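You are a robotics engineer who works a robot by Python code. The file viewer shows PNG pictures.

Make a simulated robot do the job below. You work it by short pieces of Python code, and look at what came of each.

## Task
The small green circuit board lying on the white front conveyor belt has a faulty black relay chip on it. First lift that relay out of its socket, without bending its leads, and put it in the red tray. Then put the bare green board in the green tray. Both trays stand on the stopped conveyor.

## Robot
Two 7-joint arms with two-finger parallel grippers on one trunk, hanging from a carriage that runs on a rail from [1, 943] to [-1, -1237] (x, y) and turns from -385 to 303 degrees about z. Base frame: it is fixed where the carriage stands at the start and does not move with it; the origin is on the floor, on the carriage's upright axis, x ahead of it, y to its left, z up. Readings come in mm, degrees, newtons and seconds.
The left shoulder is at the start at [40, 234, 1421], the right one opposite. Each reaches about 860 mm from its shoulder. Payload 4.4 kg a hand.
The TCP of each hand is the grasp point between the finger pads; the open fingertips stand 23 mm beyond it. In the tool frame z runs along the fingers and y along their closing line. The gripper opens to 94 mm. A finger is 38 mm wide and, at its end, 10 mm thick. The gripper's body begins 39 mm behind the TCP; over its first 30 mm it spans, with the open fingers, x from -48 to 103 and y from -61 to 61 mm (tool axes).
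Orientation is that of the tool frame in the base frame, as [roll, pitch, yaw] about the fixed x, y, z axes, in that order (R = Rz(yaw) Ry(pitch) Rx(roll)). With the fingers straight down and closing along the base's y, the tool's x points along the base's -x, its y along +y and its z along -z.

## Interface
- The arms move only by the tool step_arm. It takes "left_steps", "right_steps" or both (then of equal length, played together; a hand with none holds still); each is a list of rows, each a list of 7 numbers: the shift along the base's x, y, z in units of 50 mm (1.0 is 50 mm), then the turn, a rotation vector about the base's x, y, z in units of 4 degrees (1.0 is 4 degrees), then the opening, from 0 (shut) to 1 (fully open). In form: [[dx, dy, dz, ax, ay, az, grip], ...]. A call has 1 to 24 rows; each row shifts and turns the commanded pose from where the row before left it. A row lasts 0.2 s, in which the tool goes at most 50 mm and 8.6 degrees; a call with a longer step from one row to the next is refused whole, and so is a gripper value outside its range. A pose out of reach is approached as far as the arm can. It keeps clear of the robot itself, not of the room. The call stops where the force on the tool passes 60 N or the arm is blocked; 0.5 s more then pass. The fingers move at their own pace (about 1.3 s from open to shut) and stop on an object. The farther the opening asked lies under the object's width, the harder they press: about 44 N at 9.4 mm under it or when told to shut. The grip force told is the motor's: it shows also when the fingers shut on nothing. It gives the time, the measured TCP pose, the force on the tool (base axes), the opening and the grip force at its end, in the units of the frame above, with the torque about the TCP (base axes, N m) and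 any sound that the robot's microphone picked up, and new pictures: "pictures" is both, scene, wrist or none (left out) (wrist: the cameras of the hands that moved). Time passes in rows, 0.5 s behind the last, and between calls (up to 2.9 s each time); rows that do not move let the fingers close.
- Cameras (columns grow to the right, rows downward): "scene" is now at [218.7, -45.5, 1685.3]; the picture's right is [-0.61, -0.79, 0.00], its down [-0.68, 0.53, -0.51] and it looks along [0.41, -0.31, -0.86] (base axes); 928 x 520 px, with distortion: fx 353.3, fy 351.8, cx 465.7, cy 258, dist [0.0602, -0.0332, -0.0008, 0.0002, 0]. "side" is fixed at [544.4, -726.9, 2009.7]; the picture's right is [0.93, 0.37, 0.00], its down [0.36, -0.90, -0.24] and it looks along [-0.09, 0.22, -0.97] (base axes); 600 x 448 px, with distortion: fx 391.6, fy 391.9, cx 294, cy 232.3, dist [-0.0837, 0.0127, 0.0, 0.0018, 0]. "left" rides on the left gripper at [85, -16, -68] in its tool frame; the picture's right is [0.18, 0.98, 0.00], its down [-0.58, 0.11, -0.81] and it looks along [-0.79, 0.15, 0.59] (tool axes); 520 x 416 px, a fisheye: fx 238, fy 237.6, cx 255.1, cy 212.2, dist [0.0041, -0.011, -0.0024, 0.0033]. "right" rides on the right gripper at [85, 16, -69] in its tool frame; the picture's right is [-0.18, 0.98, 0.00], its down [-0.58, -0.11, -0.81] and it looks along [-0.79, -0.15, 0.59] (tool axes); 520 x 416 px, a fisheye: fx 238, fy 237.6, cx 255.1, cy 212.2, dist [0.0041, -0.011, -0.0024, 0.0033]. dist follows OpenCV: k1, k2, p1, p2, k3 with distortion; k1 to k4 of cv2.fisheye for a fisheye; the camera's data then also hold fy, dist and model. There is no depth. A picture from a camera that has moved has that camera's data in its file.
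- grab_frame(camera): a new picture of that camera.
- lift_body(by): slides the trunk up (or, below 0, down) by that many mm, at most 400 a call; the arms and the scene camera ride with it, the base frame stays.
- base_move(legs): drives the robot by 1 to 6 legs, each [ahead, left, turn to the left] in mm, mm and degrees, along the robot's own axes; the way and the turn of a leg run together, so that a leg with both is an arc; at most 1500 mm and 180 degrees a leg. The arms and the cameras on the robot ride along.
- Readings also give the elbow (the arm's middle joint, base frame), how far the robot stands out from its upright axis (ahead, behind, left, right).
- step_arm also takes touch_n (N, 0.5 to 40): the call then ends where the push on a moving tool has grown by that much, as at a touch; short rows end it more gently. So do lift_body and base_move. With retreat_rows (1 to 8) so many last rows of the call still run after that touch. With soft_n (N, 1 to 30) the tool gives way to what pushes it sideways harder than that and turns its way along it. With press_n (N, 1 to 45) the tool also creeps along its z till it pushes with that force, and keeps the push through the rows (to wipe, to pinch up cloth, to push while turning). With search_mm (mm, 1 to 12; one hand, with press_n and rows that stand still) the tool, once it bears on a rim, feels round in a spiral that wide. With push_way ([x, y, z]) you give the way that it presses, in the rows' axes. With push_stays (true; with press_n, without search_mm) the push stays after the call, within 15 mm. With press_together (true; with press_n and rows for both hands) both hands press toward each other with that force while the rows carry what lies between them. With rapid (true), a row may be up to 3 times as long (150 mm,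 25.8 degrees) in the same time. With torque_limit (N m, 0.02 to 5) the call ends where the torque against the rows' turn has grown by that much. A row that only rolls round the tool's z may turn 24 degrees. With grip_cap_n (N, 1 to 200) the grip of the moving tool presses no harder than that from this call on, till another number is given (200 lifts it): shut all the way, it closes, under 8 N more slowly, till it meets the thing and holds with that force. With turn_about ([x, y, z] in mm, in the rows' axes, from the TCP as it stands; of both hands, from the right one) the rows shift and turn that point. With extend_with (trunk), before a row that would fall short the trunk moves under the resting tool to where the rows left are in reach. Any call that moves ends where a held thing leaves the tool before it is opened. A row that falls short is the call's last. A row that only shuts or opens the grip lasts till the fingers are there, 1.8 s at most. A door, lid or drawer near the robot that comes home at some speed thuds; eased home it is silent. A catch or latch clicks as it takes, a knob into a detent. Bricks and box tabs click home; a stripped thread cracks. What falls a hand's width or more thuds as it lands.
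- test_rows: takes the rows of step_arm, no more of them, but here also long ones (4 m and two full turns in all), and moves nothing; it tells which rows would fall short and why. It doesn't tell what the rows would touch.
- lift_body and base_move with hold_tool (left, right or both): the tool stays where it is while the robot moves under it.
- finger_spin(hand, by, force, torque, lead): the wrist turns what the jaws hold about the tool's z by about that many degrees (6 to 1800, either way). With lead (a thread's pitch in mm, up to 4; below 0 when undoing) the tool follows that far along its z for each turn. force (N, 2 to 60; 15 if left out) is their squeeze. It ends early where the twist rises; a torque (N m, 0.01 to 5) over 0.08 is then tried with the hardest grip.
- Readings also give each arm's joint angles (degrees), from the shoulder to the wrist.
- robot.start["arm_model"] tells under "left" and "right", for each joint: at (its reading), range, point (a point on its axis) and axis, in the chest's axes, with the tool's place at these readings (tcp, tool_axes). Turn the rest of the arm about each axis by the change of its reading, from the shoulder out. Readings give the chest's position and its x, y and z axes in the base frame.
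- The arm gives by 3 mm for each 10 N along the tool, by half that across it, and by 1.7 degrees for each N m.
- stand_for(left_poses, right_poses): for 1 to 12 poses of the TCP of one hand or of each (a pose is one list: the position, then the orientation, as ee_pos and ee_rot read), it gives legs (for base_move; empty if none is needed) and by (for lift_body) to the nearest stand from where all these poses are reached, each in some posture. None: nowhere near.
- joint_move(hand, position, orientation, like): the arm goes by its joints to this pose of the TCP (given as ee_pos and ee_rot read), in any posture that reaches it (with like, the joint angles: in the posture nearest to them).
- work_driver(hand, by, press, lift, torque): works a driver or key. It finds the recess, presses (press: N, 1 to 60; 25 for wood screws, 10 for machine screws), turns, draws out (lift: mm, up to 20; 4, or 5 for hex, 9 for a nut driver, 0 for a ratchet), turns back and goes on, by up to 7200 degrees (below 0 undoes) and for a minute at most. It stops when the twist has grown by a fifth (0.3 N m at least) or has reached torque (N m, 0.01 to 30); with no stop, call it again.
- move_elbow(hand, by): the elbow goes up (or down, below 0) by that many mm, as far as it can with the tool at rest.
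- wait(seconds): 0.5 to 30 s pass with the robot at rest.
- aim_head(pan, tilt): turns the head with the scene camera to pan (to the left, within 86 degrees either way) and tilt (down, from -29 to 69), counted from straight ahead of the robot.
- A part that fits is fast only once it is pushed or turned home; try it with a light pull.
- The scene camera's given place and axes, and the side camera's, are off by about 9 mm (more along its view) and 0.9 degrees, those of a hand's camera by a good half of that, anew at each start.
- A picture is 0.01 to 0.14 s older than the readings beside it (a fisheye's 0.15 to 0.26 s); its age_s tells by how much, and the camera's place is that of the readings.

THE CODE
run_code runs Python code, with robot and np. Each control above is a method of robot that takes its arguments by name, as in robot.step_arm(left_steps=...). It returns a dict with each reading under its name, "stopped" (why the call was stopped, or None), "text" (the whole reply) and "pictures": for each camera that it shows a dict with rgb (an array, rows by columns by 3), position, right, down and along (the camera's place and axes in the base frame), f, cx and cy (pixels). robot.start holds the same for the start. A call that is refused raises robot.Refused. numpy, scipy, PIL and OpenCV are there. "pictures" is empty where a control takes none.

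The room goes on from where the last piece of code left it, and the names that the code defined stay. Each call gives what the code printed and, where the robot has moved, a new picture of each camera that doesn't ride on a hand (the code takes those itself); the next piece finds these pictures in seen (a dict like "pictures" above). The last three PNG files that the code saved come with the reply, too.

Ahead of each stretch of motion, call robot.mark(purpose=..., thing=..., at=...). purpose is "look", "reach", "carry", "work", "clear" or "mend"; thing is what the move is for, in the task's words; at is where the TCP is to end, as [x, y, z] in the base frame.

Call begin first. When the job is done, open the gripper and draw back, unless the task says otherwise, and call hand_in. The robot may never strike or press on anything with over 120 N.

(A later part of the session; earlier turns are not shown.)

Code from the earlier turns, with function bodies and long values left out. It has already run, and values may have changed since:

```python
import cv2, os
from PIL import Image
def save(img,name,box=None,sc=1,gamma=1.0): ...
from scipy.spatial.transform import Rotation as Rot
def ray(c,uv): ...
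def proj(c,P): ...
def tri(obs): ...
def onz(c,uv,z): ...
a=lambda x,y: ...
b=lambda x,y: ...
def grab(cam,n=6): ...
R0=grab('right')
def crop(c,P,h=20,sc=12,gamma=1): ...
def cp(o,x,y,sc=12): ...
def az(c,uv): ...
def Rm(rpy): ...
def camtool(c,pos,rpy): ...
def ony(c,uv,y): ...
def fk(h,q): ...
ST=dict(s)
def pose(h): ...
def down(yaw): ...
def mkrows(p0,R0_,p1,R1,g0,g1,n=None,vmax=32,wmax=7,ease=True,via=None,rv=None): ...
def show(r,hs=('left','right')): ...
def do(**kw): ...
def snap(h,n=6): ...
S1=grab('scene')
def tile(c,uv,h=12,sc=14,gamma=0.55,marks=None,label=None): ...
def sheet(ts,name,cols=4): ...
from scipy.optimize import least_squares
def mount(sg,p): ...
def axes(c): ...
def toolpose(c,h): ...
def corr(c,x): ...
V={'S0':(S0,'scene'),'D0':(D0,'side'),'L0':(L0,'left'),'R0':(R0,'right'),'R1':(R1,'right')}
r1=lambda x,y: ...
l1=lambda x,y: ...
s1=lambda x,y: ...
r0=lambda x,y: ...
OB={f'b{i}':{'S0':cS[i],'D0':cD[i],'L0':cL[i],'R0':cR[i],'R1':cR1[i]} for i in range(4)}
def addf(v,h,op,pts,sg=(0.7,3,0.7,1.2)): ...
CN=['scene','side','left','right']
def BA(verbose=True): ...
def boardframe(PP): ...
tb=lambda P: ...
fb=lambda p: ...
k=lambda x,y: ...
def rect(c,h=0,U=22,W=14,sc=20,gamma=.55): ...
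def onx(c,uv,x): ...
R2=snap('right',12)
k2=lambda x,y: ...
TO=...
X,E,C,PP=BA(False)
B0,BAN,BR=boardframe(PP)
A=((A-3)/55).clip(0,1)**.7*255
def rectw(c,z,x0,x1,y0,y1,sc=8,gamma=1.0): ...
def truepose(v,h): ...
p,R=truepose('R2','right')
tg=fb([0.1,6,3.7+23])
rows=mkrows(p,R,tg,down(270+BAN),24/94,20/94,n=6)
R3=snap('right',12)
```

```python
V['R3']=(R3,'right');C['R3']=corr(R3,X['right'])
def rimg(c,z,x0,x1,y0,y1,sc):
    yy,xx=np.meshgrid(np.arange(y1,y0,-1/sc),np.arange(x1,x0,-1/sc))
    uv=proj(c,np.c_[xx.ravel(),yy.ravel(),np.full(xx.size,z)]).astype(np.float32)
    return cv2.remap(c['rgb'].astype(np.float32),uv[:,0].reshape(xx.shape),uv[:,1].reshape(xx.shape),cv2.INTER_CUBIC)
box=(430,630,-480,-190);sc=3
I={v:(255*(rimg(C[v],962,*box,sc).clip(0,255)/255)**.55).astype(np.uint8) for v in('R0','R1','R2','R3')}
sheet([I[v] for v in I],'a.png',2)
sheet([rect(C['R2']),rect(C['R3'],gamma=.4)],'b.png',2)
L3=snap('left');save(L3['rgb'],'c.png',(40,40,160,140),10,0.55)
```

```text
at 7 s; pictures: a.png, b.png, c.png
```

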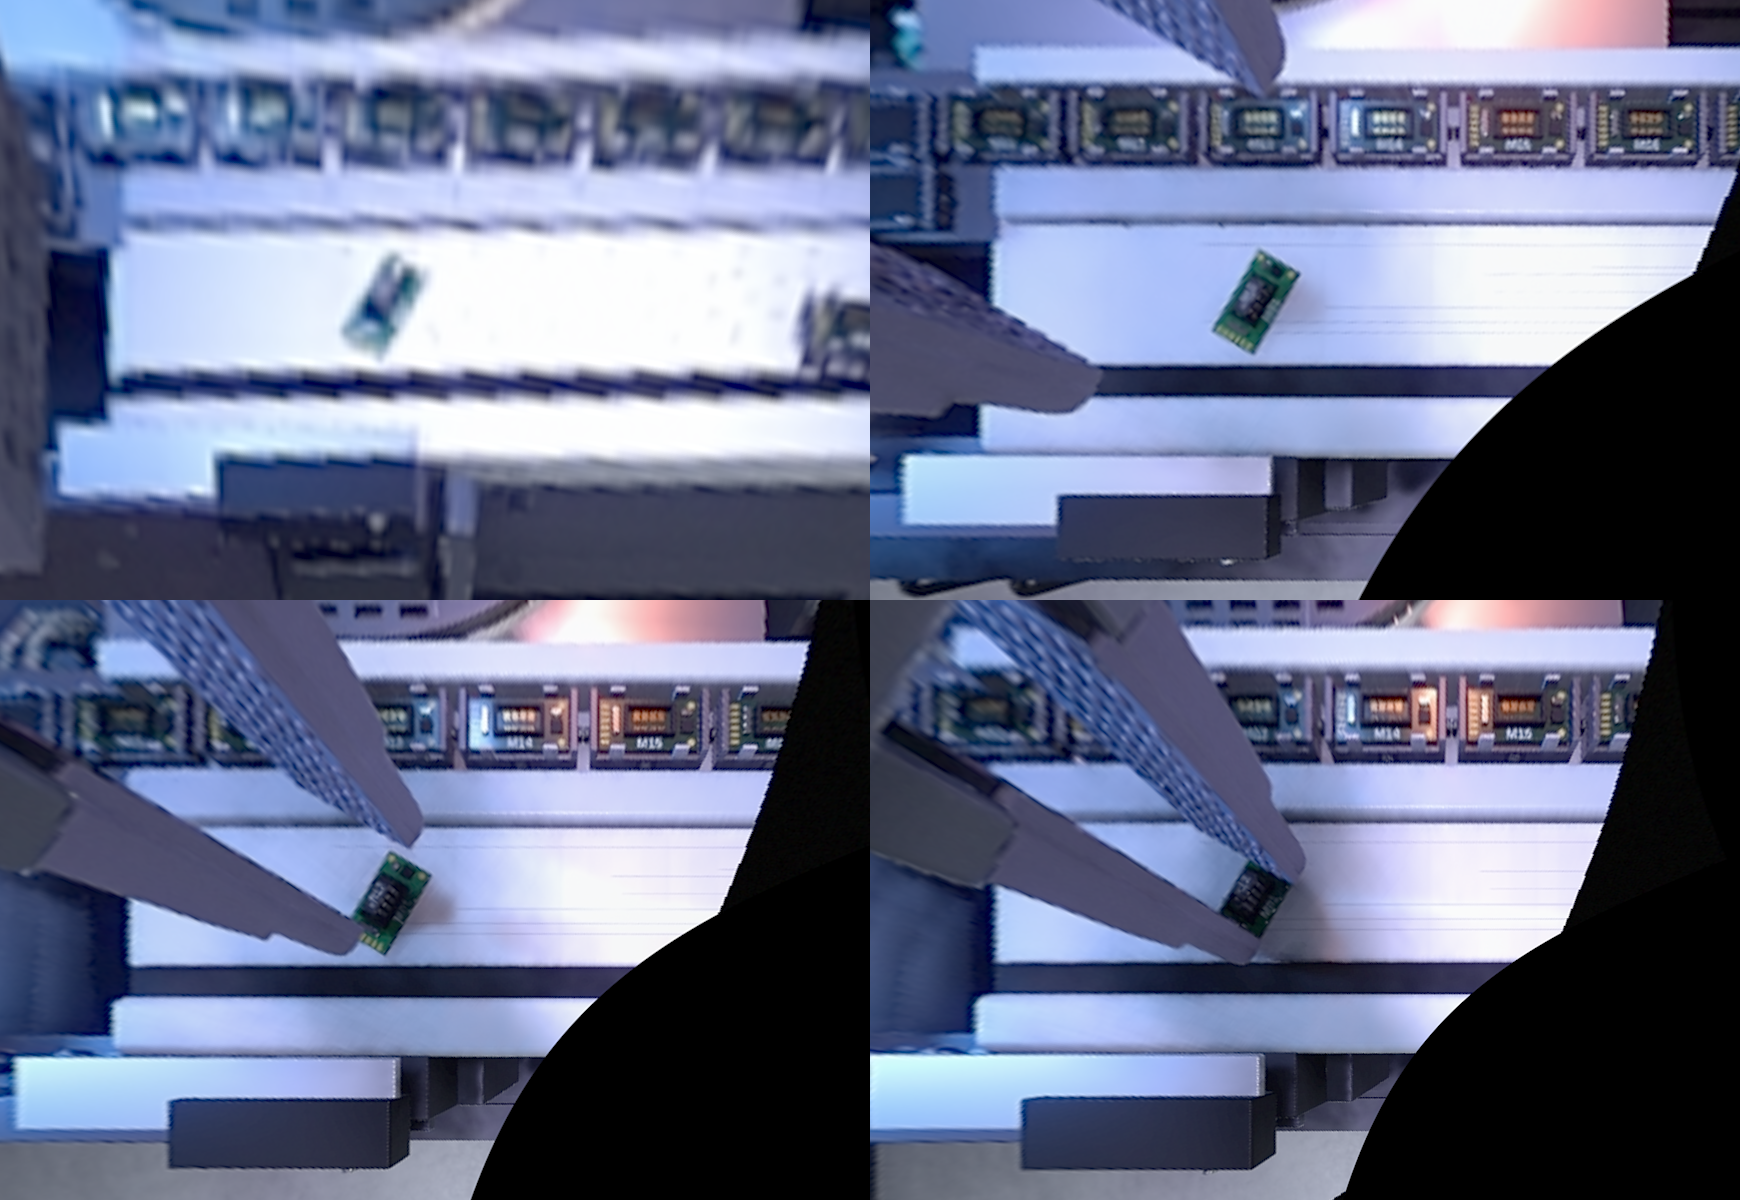

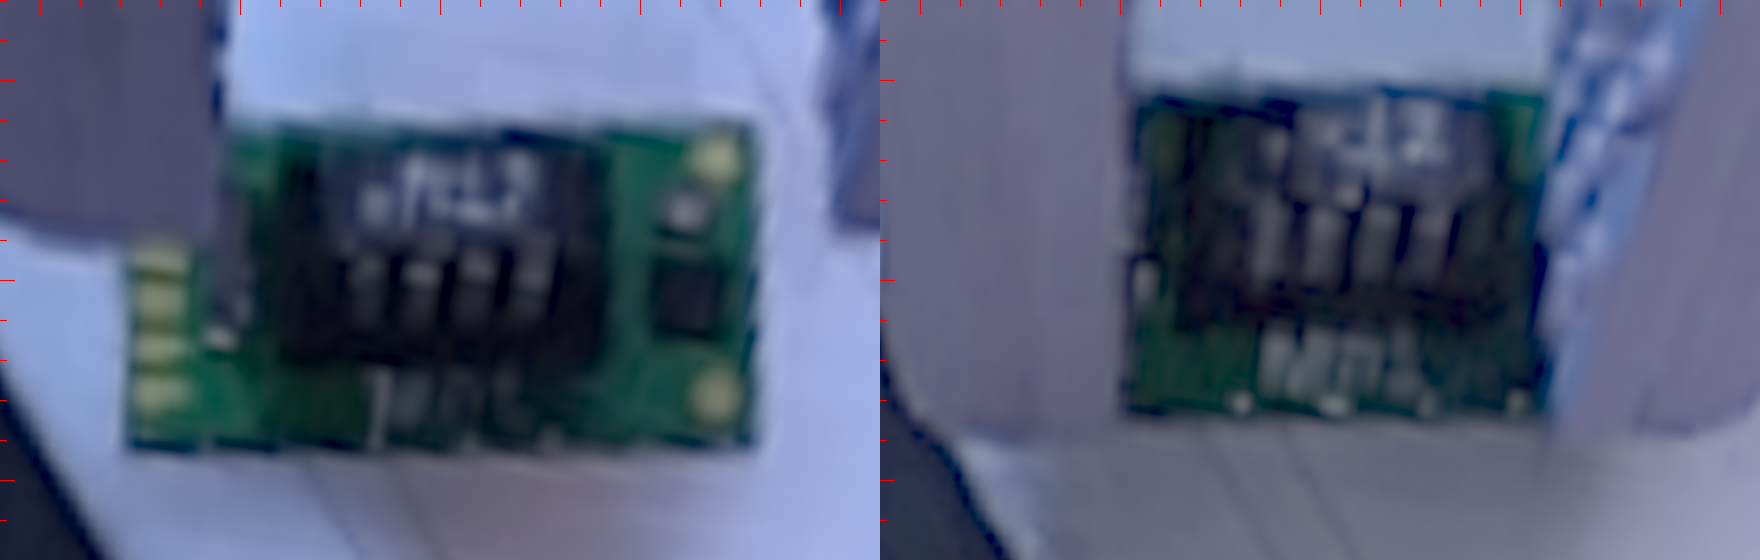

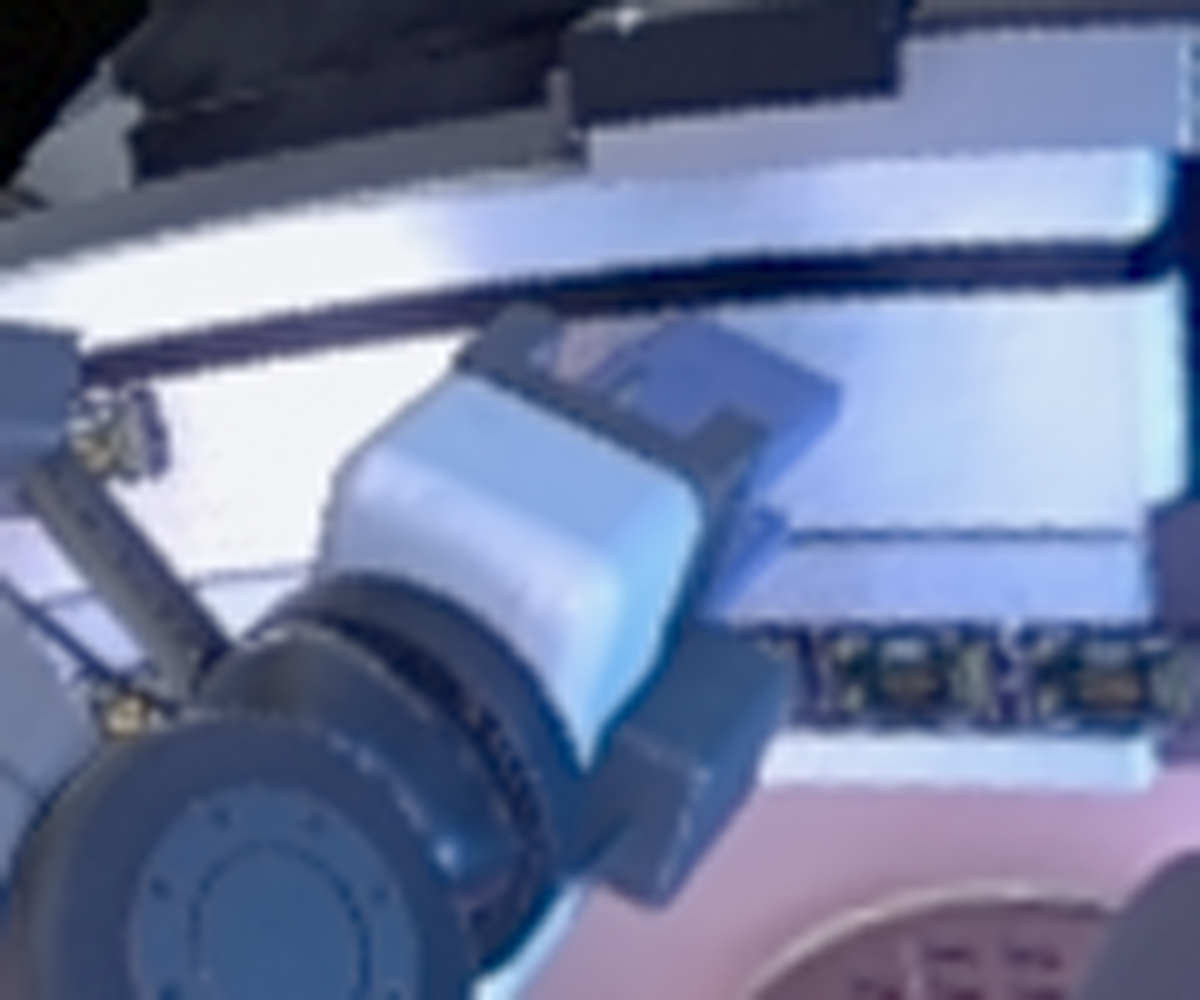

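```python
r=robot.wait(seconds=1.0);ST.update(r);print(r['text'])
```

```text
t: 8.0
left_ee_pos: [445.2, -59.4, 1276.3]
left_ee_rot: [179.9, -0.1, 180.0]
left_wrist_force: [0.0, -0.2, -0.1]
left_mean force: [-0.02, 0.15, 0.16]
left_torque: [-0.04, -0.01, 0.0]
left_opening: 94.4
left_grip_force: 0.1
left_joint angles: [76.5, 7.1, -71.8, 99.7, 79.0, -108.2, 88.8]
left_elbow: [407.1, 249.4, 1347.0]
right_ee_pos: [533.7, -311.9, 989.2]
right_ee_rot: [180.0, 0.1, -120.0]
right_wrist_force: [-0.1, -0.6, 0.3]
right_mean force: [-0.32, 0.33, 0.41]
right_torque: [-0.01, -0.03, -0.01]
right_opening: 19.7
right_grip_force: 0.0
right_joint angles: [39.7, 40.8, -53.9, 82.8, 54.8, -84.1, -28.2]
right_elbow: [247.0, -461.3, 1202.1]
trunk travel left (down, up): [-558.0, 212.0]
robot x, y, heading: [1.1, 2.8, -0.1]
stands out: [588.0, 94.0, 315.0, 543.0]
chest position: [0.3, -0.4, 1421.5]
chest axes: [[1.0, 0.0, 0.0], [0.0, 1.0, 0.0], [0.0, 0.0, 1.0]]
head pan, tilt: [-37.8, 59.1]
at 8 s; pictures: scene, side
```

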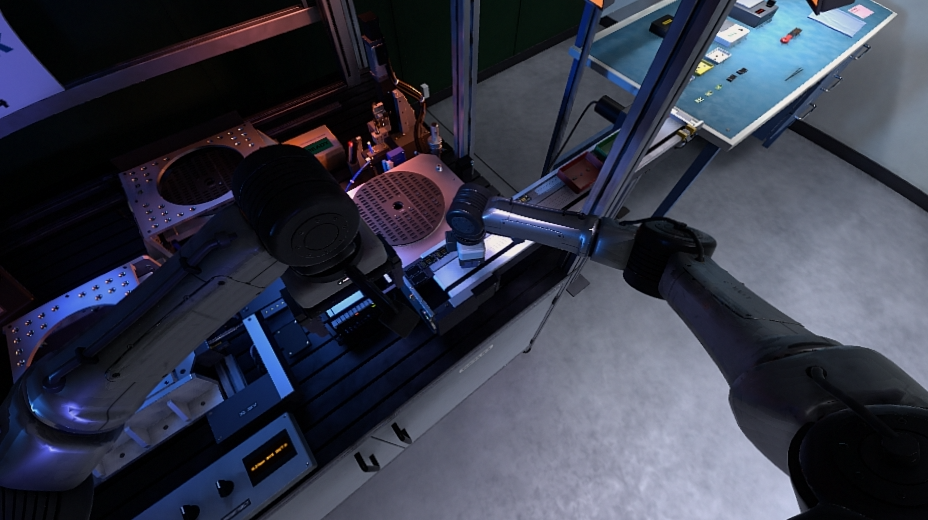

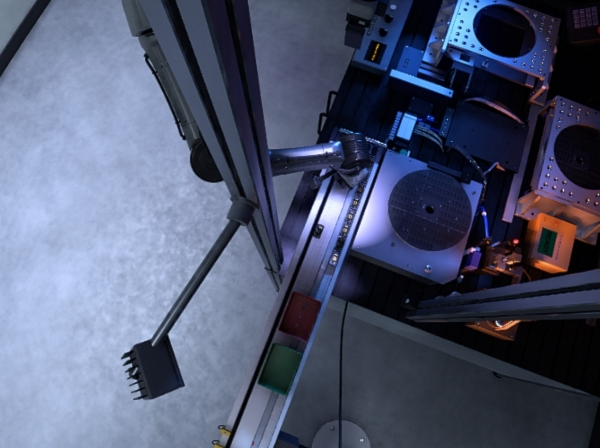

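```python
def gray(c): 
    if 'g' not in c: c['g']=((c['rgb'].mean(2)/255)**.55).astype(np.float32)
    return c['g']
def patch(c,P,h,st):
    t=np.arange(-h,h+1)*st;xx,yy=np.meshgrid(t,t)
    uv=proj(c,np.c_[P[0]+xx.ravel(),P[1]+yy.ravel(),np.full(xx.size,P[2])]).astype(np.float32)
    return cv2.remap(gray(c),uv[:,0].reshape(xx.shape),uv[:,1].reshape(xx.shape),cv2.INTER_CUBIC)
def match(c0,c1,P,h=20,st=.2,srch=25):
    A=patch(c0,P,h,st);B=patch(c1,P,h+srch,st);m=cv2.matchTemplate(B,A,cv2.TM_CCOEFF_NORMED)
    j,i=np.unravel_index(m.argmax(),m.shape)
    if min(i,j)==0 or max(i,j)==2*srch: return None,0
    dx=.5*(m[j,i-1]-m[j,i+1])/(m[j,i-1]-2*m[j,i]+m[j,i+1]);dy=.5*(m[j-1,i]-m[j+1,i])/(m[j-1,i]-2*m[j,i]+m[j+1,i])
    return proj(c1,np.array(P)+[(i+dx-srch)*st,(j+dy-srch)*st,0]),m.max()
feat={'M15':(r1(209,271),964),'M14':(r1(351,368),964),'sock15':(r1(197,299),965),'sock14':(r1(334,392),965),'gold16':(r1(114,229),964),
 'bb1':(r1(1016,418),976),'bb2':(r1(1084,384),976),'bb3':(r1(1019,146),976),'br1':(r1(1064,498),972),'br3':(r1(860,214),972),'rail1':(r1(927,499),960),'beltc':(r1(888,507),959)}
for n,(uv,z) in feat.items():
    P=onz(C['R2'],uv,z);o={'R2':uv};sc_=[]
    for v in('R1','R3'):
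        u,m=match(C['R2'],C[v],P);sc_.append(round(float(m),2))
        if m>.8:o[v]=u
    if n in('bb1','br1','rail1','beltc'):
        for v in('R0','L0','S0'):
            u,m=match(C['R2'],C[v],P,h=30);sc_.append(round(float(m),2))
            if m>.88:o[v]=u
    print(n,sc_)
    if len(o)>1:OB[n]=o
OB['disk']['R3']=r1(315,628);OB['bolt1']['R3']=r1(125,442);OB['bolt2']['R3']=r1(63,521)
# board as a whole
k3=lambda x,y:cp((210,110),x,y,14)
OB['sk1']={'R1':k(420,428),'R2':k2(487,524),'R3':k3(412,652)};OB['sk2']={'R1':k(900,348),'R2':k2(908,474),'R3':k3(878,592)}
OB['pad3']={'R2':k2(640,421),'R3':k3(492,553)};OB['pad4']={'R2':k2(530,443),'R3':k3(370,574)}
TO+=[('R3',('R3','right'),np.array([19,9.85,23.]),k3(940,460),1),('R3',('R3','right'),np.array([19,-9.85,23.]),k3(305,553),1)]
import inspect
PN=np.array([.55,.55,.55,.08,.08,.08])
def BA(verbose=True,show_pts=True):
    names=list(OB);P0=np.array([tri([(V[v][0],uv) for v,uv in OB[n].items()])[0] if n not in PP else PP[n] for n in names]);vn=list(V)
    def un(x):
        X={c:x[6*i:6*i+6] for i,c in enumerate(CN)};E={v:x[24+6*i:30+6*i] for i,v in enumerate(vn)}
        return X,E,{v:corr(V[v][0],X[V[v][1]]+E[v]) for v in vn},dict(zip(names,x[24+6*len(vn):].reshape(-1,3)))
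    def res(x,pr=False):
        X,E,C,Pp=un(x);o=[]
        for c in CN: o+=list(X[c]/(np.array([6,6,9,.6,.6,.6])*(1 if c in('scene','side') else .6)))
        for v in vn: o+=list(E[v]/PN)
        for v in vn:
            ns=[n for n in names if v in OB[n]]
            if not ns: continue
            e=proj(C[v],np.array([Pp[n] for n in ns]))-np.array([OB[n][v] for n in ns]);o+=list(e.ravel()/0.4)
            if pr: print(v,{n:round(float(k),1) for n,k in zip(ns,np.linalg.norm(e,axis=1))})
        for v,(tv,h),pt,uv,g in TO:
            p,R=toolpose(V[tv][0],h);c0=corr(V[tv][0],X[h]);D=axes(C[tv])@axes(c0).T
            e=proj(C[v],C[tv]['position']+D@(p+R@pt-c0['position']))-uv;o+=list(e/g)
            if pr: print(v,tv,pt,e)
        return np.array(o)
    sol=least_squares(res,np.r_[np.concatenate([X[c] for c in CN]),np.zeros(6*len(vn)),P0.ravel()],loss='soft_l1',f_scale=2,x_scale='jac')
    if verbose: res(sol.x,True)
    X_,E,C,Pp=un(sol.x);cov=np.linalg.pinv(sol.jac.T@sol.jac);sd=np.sqrt(np.diag(cov))
    for i,c in enumerate(CN): print(c,np.round(X_[c],2).tolist(),sd[6*i:6*i+6])
    if show_pts:
        for i,n in enumerate(names): print(n,Pp[n],sd[24+6*len(vn)+3*i:][:3])
    return X_,E,C,Pp
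l3=lambda x,y:cp((40,40),x,y,10)
TO+=[('L0',('R3','right'),np.array([19,18.4,23.]),l3(695,315),.7),('L0',('R3','right'),np.array([-19,18.4,23.]),l3(843,392),.7)]
X,E,C,PP=BA()
B0,BAN,BR=boardframe(PP);print(B0,BAN)
for v in('R1','R2','R3'):
    p,R=truepose(v,'right');print(v,p,tb(p),Rot.from_matrix(R).as_euler('xyz',degrees=True))
```

```text
M15 [0.92, 0.96]
M14 [0.92, 0.98]
sock15 [0.96, 0.96]
sock14 [0.96, 0.98]
gold16 [0.79, 0.87]
bb1 [0.99, 1.0, 0.97, 0.97, 0.97]
bb2 [0.0, 0.99]
bb3 [0.83, 1.0]
br1 [0.99, 0.97, 0.97, 0.92, 0.95]
br3 [0.94, 0.98]
rail1 [0.92, 0.99, 0.96, 0.98, 0.98]
beltc [0.54, 0.99, 0.96, 0.0, 0.0]
S0 {'b0': 0.3, 'b1': 0.5, 'b2': 0.1, 'b3': 0.4, 'disk': 0.3, 'bolt1': 0.2, 'bolt2': 0.3, 'br1': 0.3, 'br2': 0.4, 'bb1': 0.2, 'rail2': 0.8, 'rail1': 0.5, 'red1': 0.2, 'red2': 0.6, 'red3': 0.2, 'gr1': 0.3}
D0 {'b0': 0.0, 'b1': 0.4, 'b2': 0.2, 'b3': 0.2, 'disk': 0.2, 'bolt1': 0.1, 'bolt2': 0.1, 'red1': 0.2, 'red2': 0.8, 'red3': 0.2, 'gr1': 0.3}
L0 {'b0': 0.1, 'b1': 0.0, 'b2': 0.1, 'b3': 0.3, 'bolt1': 0.3, 'bolt2': 0.4, 'br1': 0.3, 'br2': 0.1, 'bb1': 0.4, 'rail2': 0.5, 'rail1': 0.3}
R0 {'b0': 0.1, 'b1': 0.4, 'b2': 0.2, 'b3': 0.2, 'disk': 0.3, 'bolt1': 0.3, 'bolt2': 0.1, 'br1': 0.3, 'br2': 0.6, 'bb1': 0.2, 'rail1': 0.5, 'beltc': 0.3}
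R1 {'b0': 0.1, 'b1': 0.3, 'b2': 0.1, 'b3': 0.2, 'disk': 1.0, 'bolt1': 0.3, 'bolt2': 1.1, 'br1': 0.2, 'br2': 1.1, 'bb1': 0.1, 'br3': 0.2, 'rail2': 0.1, 'rail1': 1.7, 'dot1': 0.0, 'dot2': 0.2, 'M15': 0.2, 'M14': 0.2, 'sock15': 0.1, 'sock14': 0.0, 'bb3': 0.8, 'sk1': 0.5, 'sk2': 0.3}
R2 {'b1': 0.2, 'b2': 0.1, 'b3': 0.1, 'disk': 0.6, 'bolt1': 0.3, 'bolt2': 0.4, 'br1': 0.1, 'br2': 0.7, 'bb1': 0.3, 'br3': 0.5, 'rail1': 0.5, 'dot1': 0.0, 'dot2': 0.1, 'M15': 0.2, 'M14': 0.3, 'sock15': 0.2, 'sock14': 0.3, 'gold16': 0.0, 'bb2': 0.1, 'bb3': 0.3, 'beltc': 0.2, 'sk1': 0.5, 'sk2': 0.1, 'pad3': 3.7, 'pad4': 3.7}
R3 {'disk': 0.1, 'bolt1': 0.4, 'bolt2': 0.3, 'br1': 0.1, 'bb1': 0.2, 'br3': 0.3, 'rail1': 0.1, 'M15': 0.1, 'M14': 0.1, 'sock15': 0.1, 'sock14': 0.2, 'gold16': 0.0, 'bb2': 0.1, 'bb3': 0.1, 'beltc': 0.1, 'sk1': 0.3, 'sk2': 0.3, 'pad3': 1.5, 'pad4': 1.5}
R0 R0 [19.  47.1 23. ] [0.  0.6]
R0 R0 [-19.   47.1  23. ] [-1.1  5.9]
R0 R0 [ 19.  -47.1  23. ] [-0.1  0.1]
R0 R0 [-19.  -47.1  23. ] [1.6 1.3]
R1 R1 [19.  27.9 23. ] [-0.6 -0. ]
R1 R1 [-19.   27.9  23. ] [0.5 4.1]
R1 R1 [ 19.  -27.9  23. ] [-0.1 -1.2]
R1 R1 [-19.  -27.9  23. ] [1.4 0.9]
L0 L0 [19.  47.2 23. ] [ 0.1 -0.1]
L0 L0 [-19.   47.2  23. ] [-1.2  0.8]
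L0 L0 [ 19.  -47.2  23. ] [ 0.3 -0.4]
L0 L0 [-19.  -47.2  23. ] [-0.1  6.2]
L0 R1 [19.  36.5 23. ] [-0.8 -0.1]
L0 R1 [-19.   36.5  23. ] [0.3 0.9]
S0 R1 [19.  36.5 23. ] [ 0.4 -0.4]
S0 R1 [-19.   36.5  23. ] [-0.9 -0.4]
R2 R2 [19.  11.9 23. ] [-1.  0.]
R2 R2 [ 19.  -11.9  23. ] [ 1.2 -1. ]
R2 R2 [-19.  -11.9  23. ] [0.7 1.9]
R3 R3 [19.   9.8 23. ] [-1.1  0. ]
R3 R3 [19.  -9.8 23. ] [ 0.9 -0.7]
L0 R3 [19.  18.4 23. ] [-1.5 -0.5]
L0 R3 [-19.   18.4  23. ] [0.3 0.2]
scene [-0.34, 2.1, 18.62, -0.79, 0.88, -0.16] [4.  3.8 4.1 0.3 0.3 0.2]
side [-0.44, 3.36, -2.76, -0.84, 0.18, 0.4] [4.9 5.8 5.7 0.3 0.3 0.2]
left [-3.99, 2.25, 1.4, 0.1, -0.51, 0.02] [0.5 0.5 0.6 0.2 0.2 0.1]
right [-3.75, -4.29, 5.59, -0.31, 0.32, -0.49] [0.3 0.3 0.4 0.1 0.1 0.1]
b0 [ 520.4 -302.9  961.1] [0.6 0.6 0.9]
b1 [ 512.8 -316.6  960.9] [0.5 0.6 0.9]
b2 [ 540.1 -332.6  961.4] [0.6 0.5 0.9]
b3 [ 547.6 -319.2  962.1] [0.6 0.6 0.9]
disk [ 799.4 -284.8  918.3] [1.8 1.  1.5]
bolt1 [ 730.4 -422.4  911.3] [1.5 0.9 1.5]
bolt2 [ 845.9 -452.4  915.7] [2.  1.2 1.7]
br1 [ 456.7 -214.4  972.7] [0.5 0.6 0.7]
br2 [ 478.3 -212.7  972.9] [0.6 0.7 0.7]
bb1 [ 465.7 -264.4  976.5] [0.5 0.6 0.6]
br3 [ 477.5 -325.9  970.2] [0.4 0.9 1.6]
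rail2 [ 608.  -231.3  968.8] [0.8 0.8 1. ]
rail1 [ 496.8 -226.8  961.2] [0.5 0.7 0.7]
red1 [ 591.8 -655.6  983.3] [1.6 1.9 3.1]
red2 [ 517.8 -654.9  979.2] [1.7 1.9 3.3]
red3 [ 593.3 -761.4  987.4] [1.9 2.5 3.8]
gr1 [ 592.3 -794.7  988.5] [2.  2.7 4.1]
dot1 [ 540.2 -328.9  959.6] [1.4 1.3 2.7]
dot2 [ 545.4 -319.3  961. ] [1.4 1.3 2.4]
M15 [ 579.8 -404.8  965.8] [1.2 0.6 1.3]
M14 [ 579.8 -363.6  965.6] [1.3 0.5 1.4]
sock15 [ 588.9 -404.5  966.1] [1.3 0.6 1.3]
sock14 [ 589.5 -363.1  965.8] [1.3 0.6 1.3]
gold16 [ 586.7 -433.4  965.2] [2.9 1.5 2.5]
bb2 [ 446.6 -265.2  976.7] [1.1 3.3 2.4]
bb3 [ 447.4 -328.6  978.3] [0.6 0.7 1.1]
beltc [ 510.1 -224.8  956.8] [0.6 1.  0.9]
sk1 [ 535.9 -324.7  959.6] [1.  1.  1.8]
sk2 [ 521.3 -317.   960.5] [0.8 1.  1.7]
pad3 [ 525.4 -330.7  968.5] [1.6 1.6 2.9]
pad4 [ 529.1 -332.3  968. ] [1.7 1.6 3. ]
[ 530.2 -317.8  961.4] -30.30628089850717
R1 [ 524.6 -321.3 1059.1] [-3.1 -5.9 97.7] [ 179.8   -0.1 -120.3]
R2 [ 534.3 -313.4 1003.9] [ 1.3  5.9 42.5] [ 180.     0.1 -119.9]
R3 [ 532.8 -311.8  987.9] [-0.9  6.5 26.5] [-179.9    0.  -119.9]
at 8 s; pictures: none, as the robot has not moved
```

```python
for n in('pad3','pad4'): OB.pop(n);PP.pop(n)
p,R=truepose('R3','right');u=BR[:,0];v_=BR[:,1]
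tg=p+0.9*u+[0,0,1.0]
robot.mark(purpose='reach',thing='black relay chip',at=tg.tolist())
g=20/94
rows=[[0,0,0.7/50,0,0,0,g],[float(0.9*u[0]/50),float(0.9*u[1]/50),0.3/50,0,0,0,g],[0,0,0,0,0,0,0],[0,0,0,0,0,0,0],[0,0,0,0,0,0,0]]
r=do(right_steps=rows,grip_cap_n=4)
R4=snap('right',10);print(toolpose(R4,'right')[0])
save(R4['rgb'],'b.png',(210,110,310,190),14,0.45)
```

```text
t 9.8 stopped None
left ee_pos=[445.2, -59.4, 1276.3] ee_rot=[179.9, -0.1, 180.0] wrist_force=[-0.4, 0.5, 0.3] torque=[-0.01, -0.01, 0.01] opening=94.4 grip_force=0.2 joint angles=[76.5, 7.1, -71.8, 99.7, 79.0, -108.2, 88.8] elbow=[407.1, 249.4, 1347.0]
right ee_pos=[533.3, -312.5, 989.3] ee_rot=[-179.9, -0.1, -120.4] wrist_force=[1.1, 0.1, 0.1] torque=[0.0, -0.02, 0.0] opening=11.7 grip_force=3.8 joint angles=[39.8, 40.7, -53.8, 82.7, 54.8, -84.2, -27.9] elbow=[247.0, -461.3, 1202.1]
{'trunk travel left (down, up)': [-558.0, 212.0], 'robot x, y, heading': [1.1, 2.8, -0.1], 'stands out': [589.0, 94.0, 315.0, 543.0], 'chest position': [0.3, -0.4, 1421.5], 'head pan, tilt': [-37.8, 59.1]}
[ 534.9 -312.1  989.5]
at 10 s; pictures: scene, side, b.png
```

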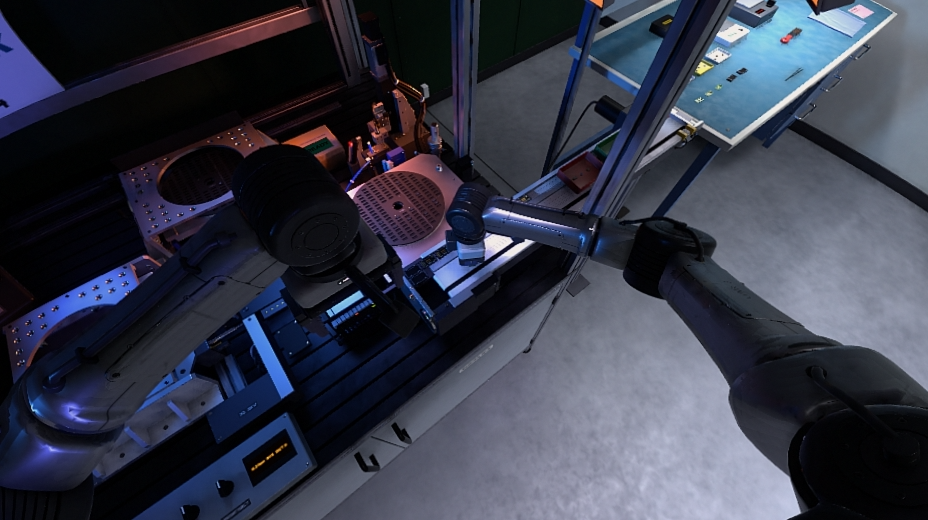

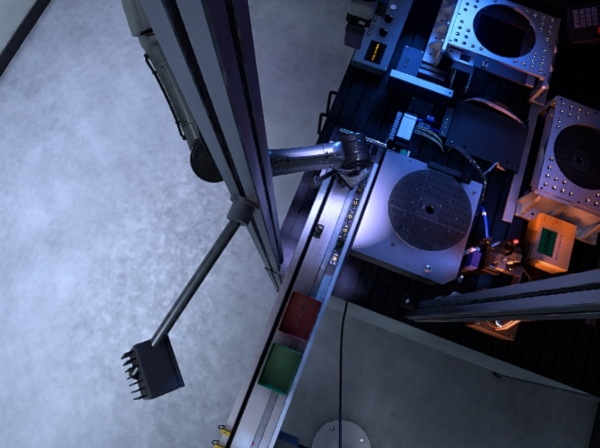

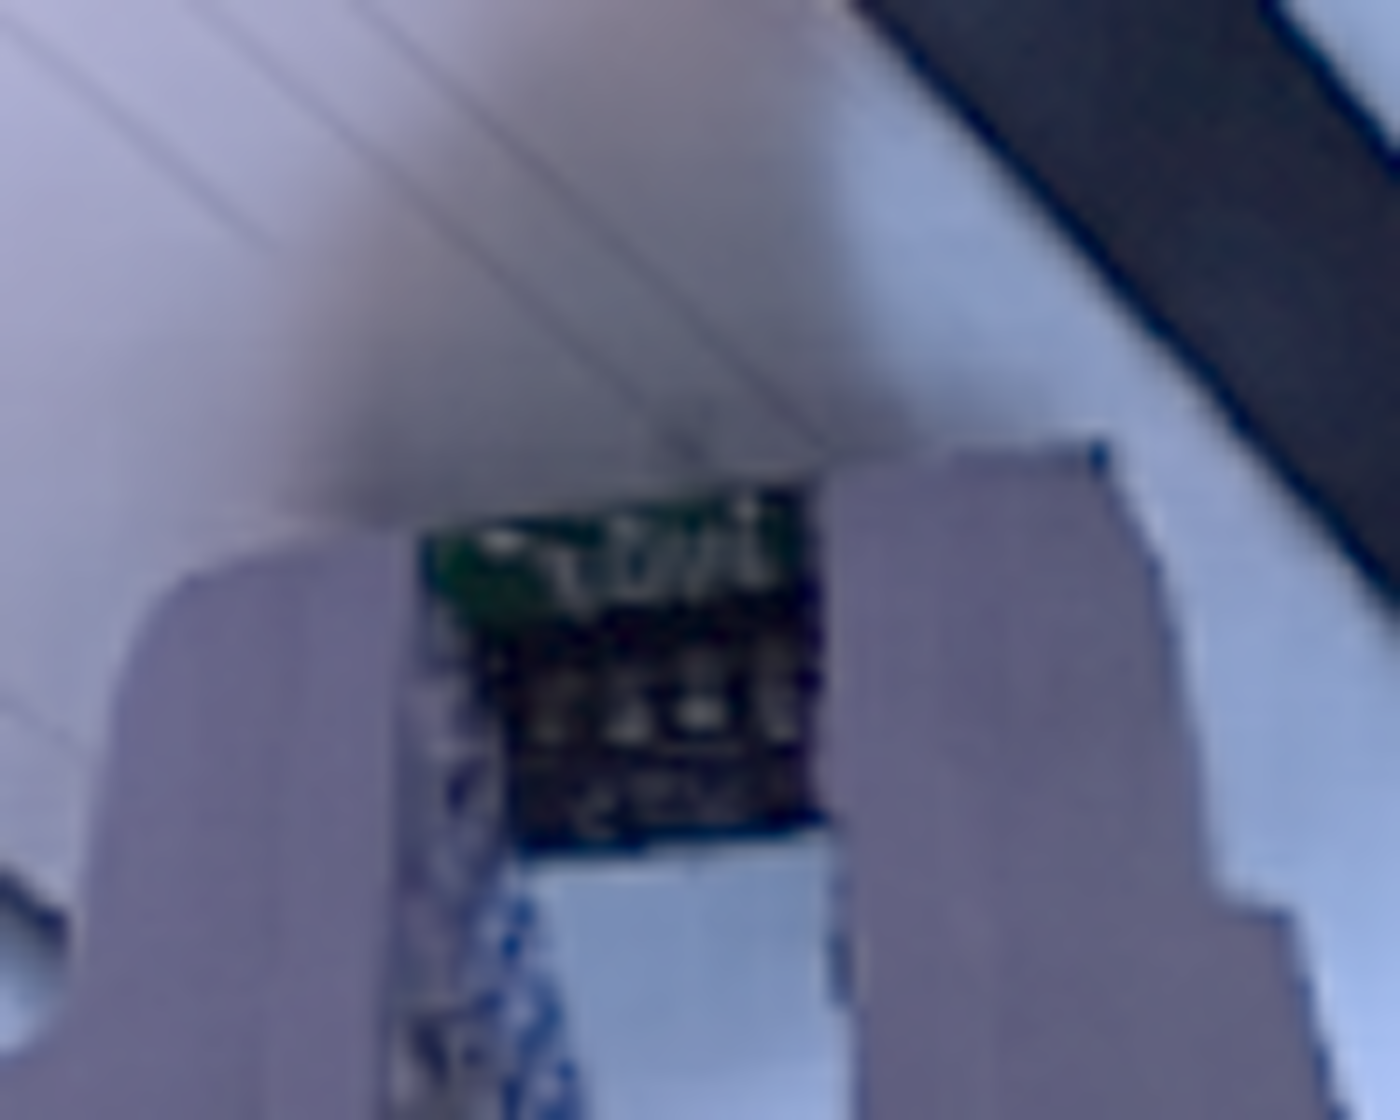

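```python
p,R=pose('right');tg=p+[0,0,7]
robot.mark(purpose='work',thing='lift the black relay straight out of its socket',at=tg.tolist())
r=do(right_steps=mkrows(p,R,tg,R,0,0,n=8))
R5=snap('right',10);print(toolpose(R5,'right')[0])
save(R5['rgb'],'b.png',(210,110,310,190),14,0.45)
```

```text
t 11.5 stopped None
left ee_pos=[445.2, -59.4, 1276.3] ee_rot=[179.9, -0.1, 180.0] wrist_force=[0.2, 0.1, -0.4] torque=[0.02, -0.03, 0.02] opening=94.4 grip_force=0.0 joint angles=[76.5, 7.1, -71.8, 99.7, 79.0, -108.2, 88.8] elbow=[407.1, 249.4, 1347.0]
right ee_pos=[532.8, -312.5, 995.7] ee_rot=[-179.9, -0.1, -120.4] wrist_force=[0.3, -0.4, 0.4] torque=[0.02, 0.05, -0.03] opening=11.7 grip_force=4.2 joint angles=[40.1, 41.1, -53.5, 83.5, 55.1, -85.0, -27.6] elbow=[243.6, -464.3, 1203.0]
{'trunk travel left (down, up)': [-558.0, 212.0], 'robot x, y, heading': [1.1, 2.8, -0.1], 'stands out': [589.0, 94.0, 315.0, 545.0], 'chest position': [0.3, -0.4, 1421.5], 'head pan, tilt': [-37.8, 59.1]}
[ 533.6 -314.   995.6]
at 12 s; pictures: scene, side, b.png
```

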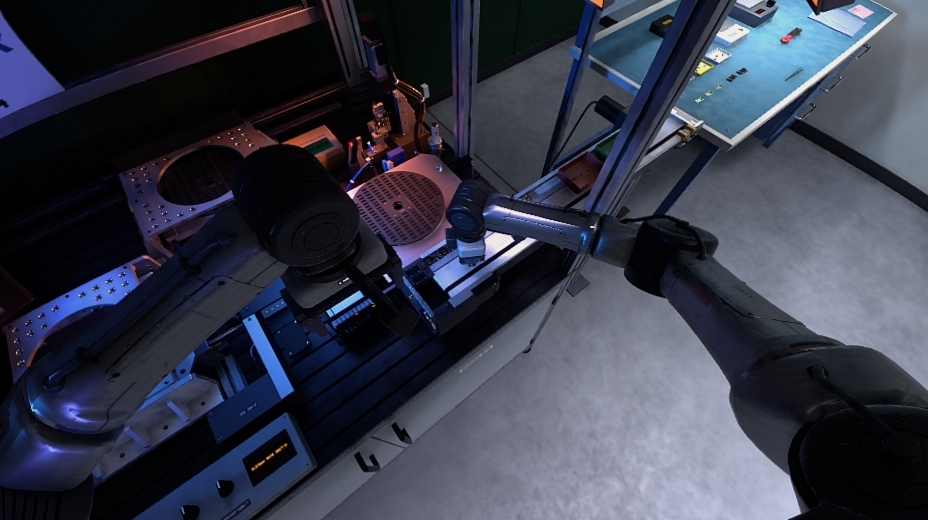

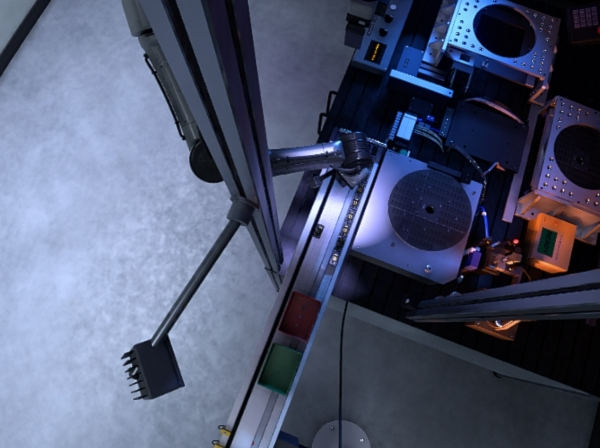

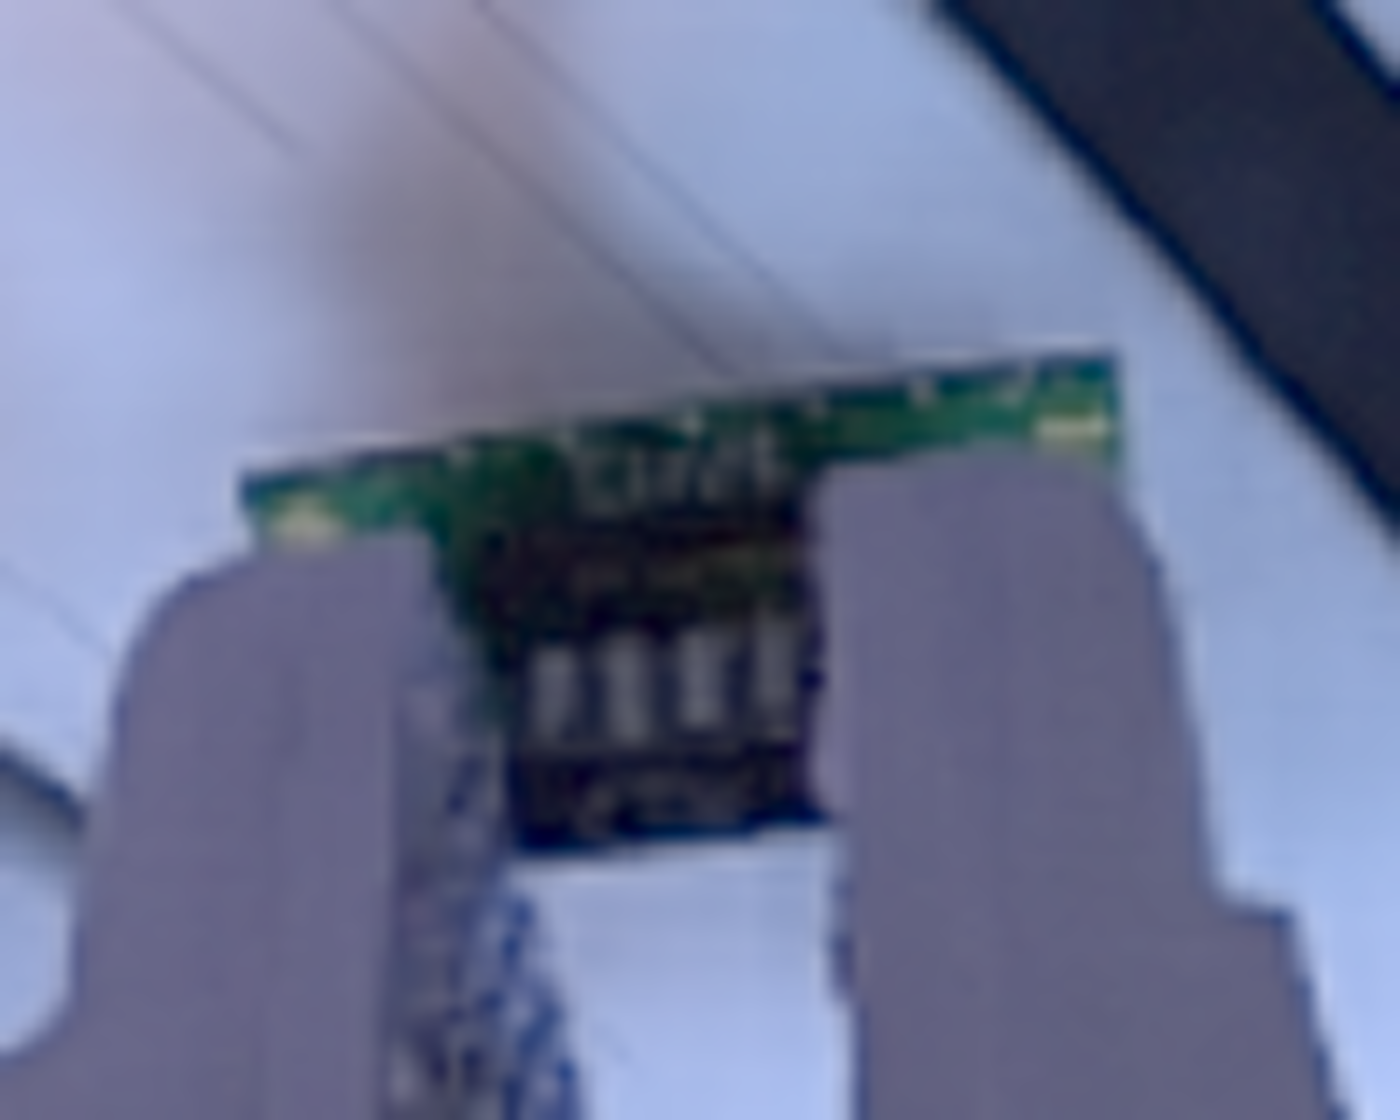

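```python
Sc,Dc=C['S0'],C['D0']
for p,q in[((1636,27),(417,842)),((1705,5),(335,862)),((1636,27),(459,963)),((1705,5),(372,997))]:
    print(tri([(Sc,cp((0,0),*p,2)),(Dc,r1(*q))]))
def post(c,pts):
    return [round(float(az(c,u)[0]),1) for u in pts]
print(Sc['position'],post(Sc,[(x/2,y/2) for x,y in [(1368,0),(1243,250),(1155,450),(1470,0),(1290,310)]]))
print(Dc['position'],post(Dc,[(x/2.5,y/2.5) for x,y in [(350,0),(575,490),(617,0),(706,650),(508,0)]]))
def isect(p,a1,q,a2):
    A=np.array([[np.cos(np.radians(a1)),-np.cos(np.radians(a2))],[np.sin(np.radians(a1)),-np.sin(np.radians(a2))]]);t=np.linalg.solve(A,(q-p)[:2]);return p[:2]+t[0]*A[:,0],t
print(isect(Sc['position'],np.mean(post(Sc,[(684,0),(735,0)])),Dc['position'],np.mean(post(Dc,[(140,0),(247,0)]))))
save(S1['rgb'],'a.png',(540,0,928,220),4,0.6)
save(R0['rgb'],'b.png',(0,60,180,416),3.5,0.6)
pl,Rl=pose('left');pr,Rr=pose('right')
for yaw in (180+BAN,270+BAN):
    lr=mkrows(pl,Rl,fb([0,0,23+25]),down(yaw),1,.4,n=20)
    rr=mkrows(pr,Rr,[290,-370,1080],down(180),0,0,n=20)
    print(robot.test_rows(left_steps=lr,right_steps=rr)['text'])
```

```text
(array([ 364.8, -825.2, 1393.3]), [np.float64(5.5631201151077), np.float64(5.563120115107818)])
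(array([ 334.4, -850. , 1416.3]), [np.float64(0.955590704330424), np.float64(0.955590704330521)])
(array([ 394.7, -893.7, 1363.4]), [np.float64(23.898538608389348), np.float64(23.898538608389323)])
(array([ 361.8, -926.3, 1385.6]), [np.float64(18.758641617593682), np.float64(18.7586416175936)])
[ 225.   -50.  1668.2] [-66.6, -66.4, -67.4, -71.9, -72.3]
[ 545.5 -730.7 2011.6] [137.7, 138.6, 119.9, 121.6, 127.6]
(array([ 427.3, -583.8]), array([570.8, 188.6]))
left hand would fall short: row 13, 14, 15, 16, 17, 18, 19 (row 13: joint 2 at its end (1 is at the shoulder); short by 21.0 mm and 2.0 degrees; no clear posture reaches the last pose from here; with extend_with the robot looks for a place from which the rows are in reach)
left hand would fall short: row 13, 14, 15, 16, 17, 18, 19 (row 13: joint 2 at its end (1 is at the shoulder); short by 21.0 mm and 3.0 degrees; no clear posture reaches the last pose from here; with extend_with the robot looks for a place from which the rows are in reach)
at 12 s; pictures: scene, side, a.png, b.png
```

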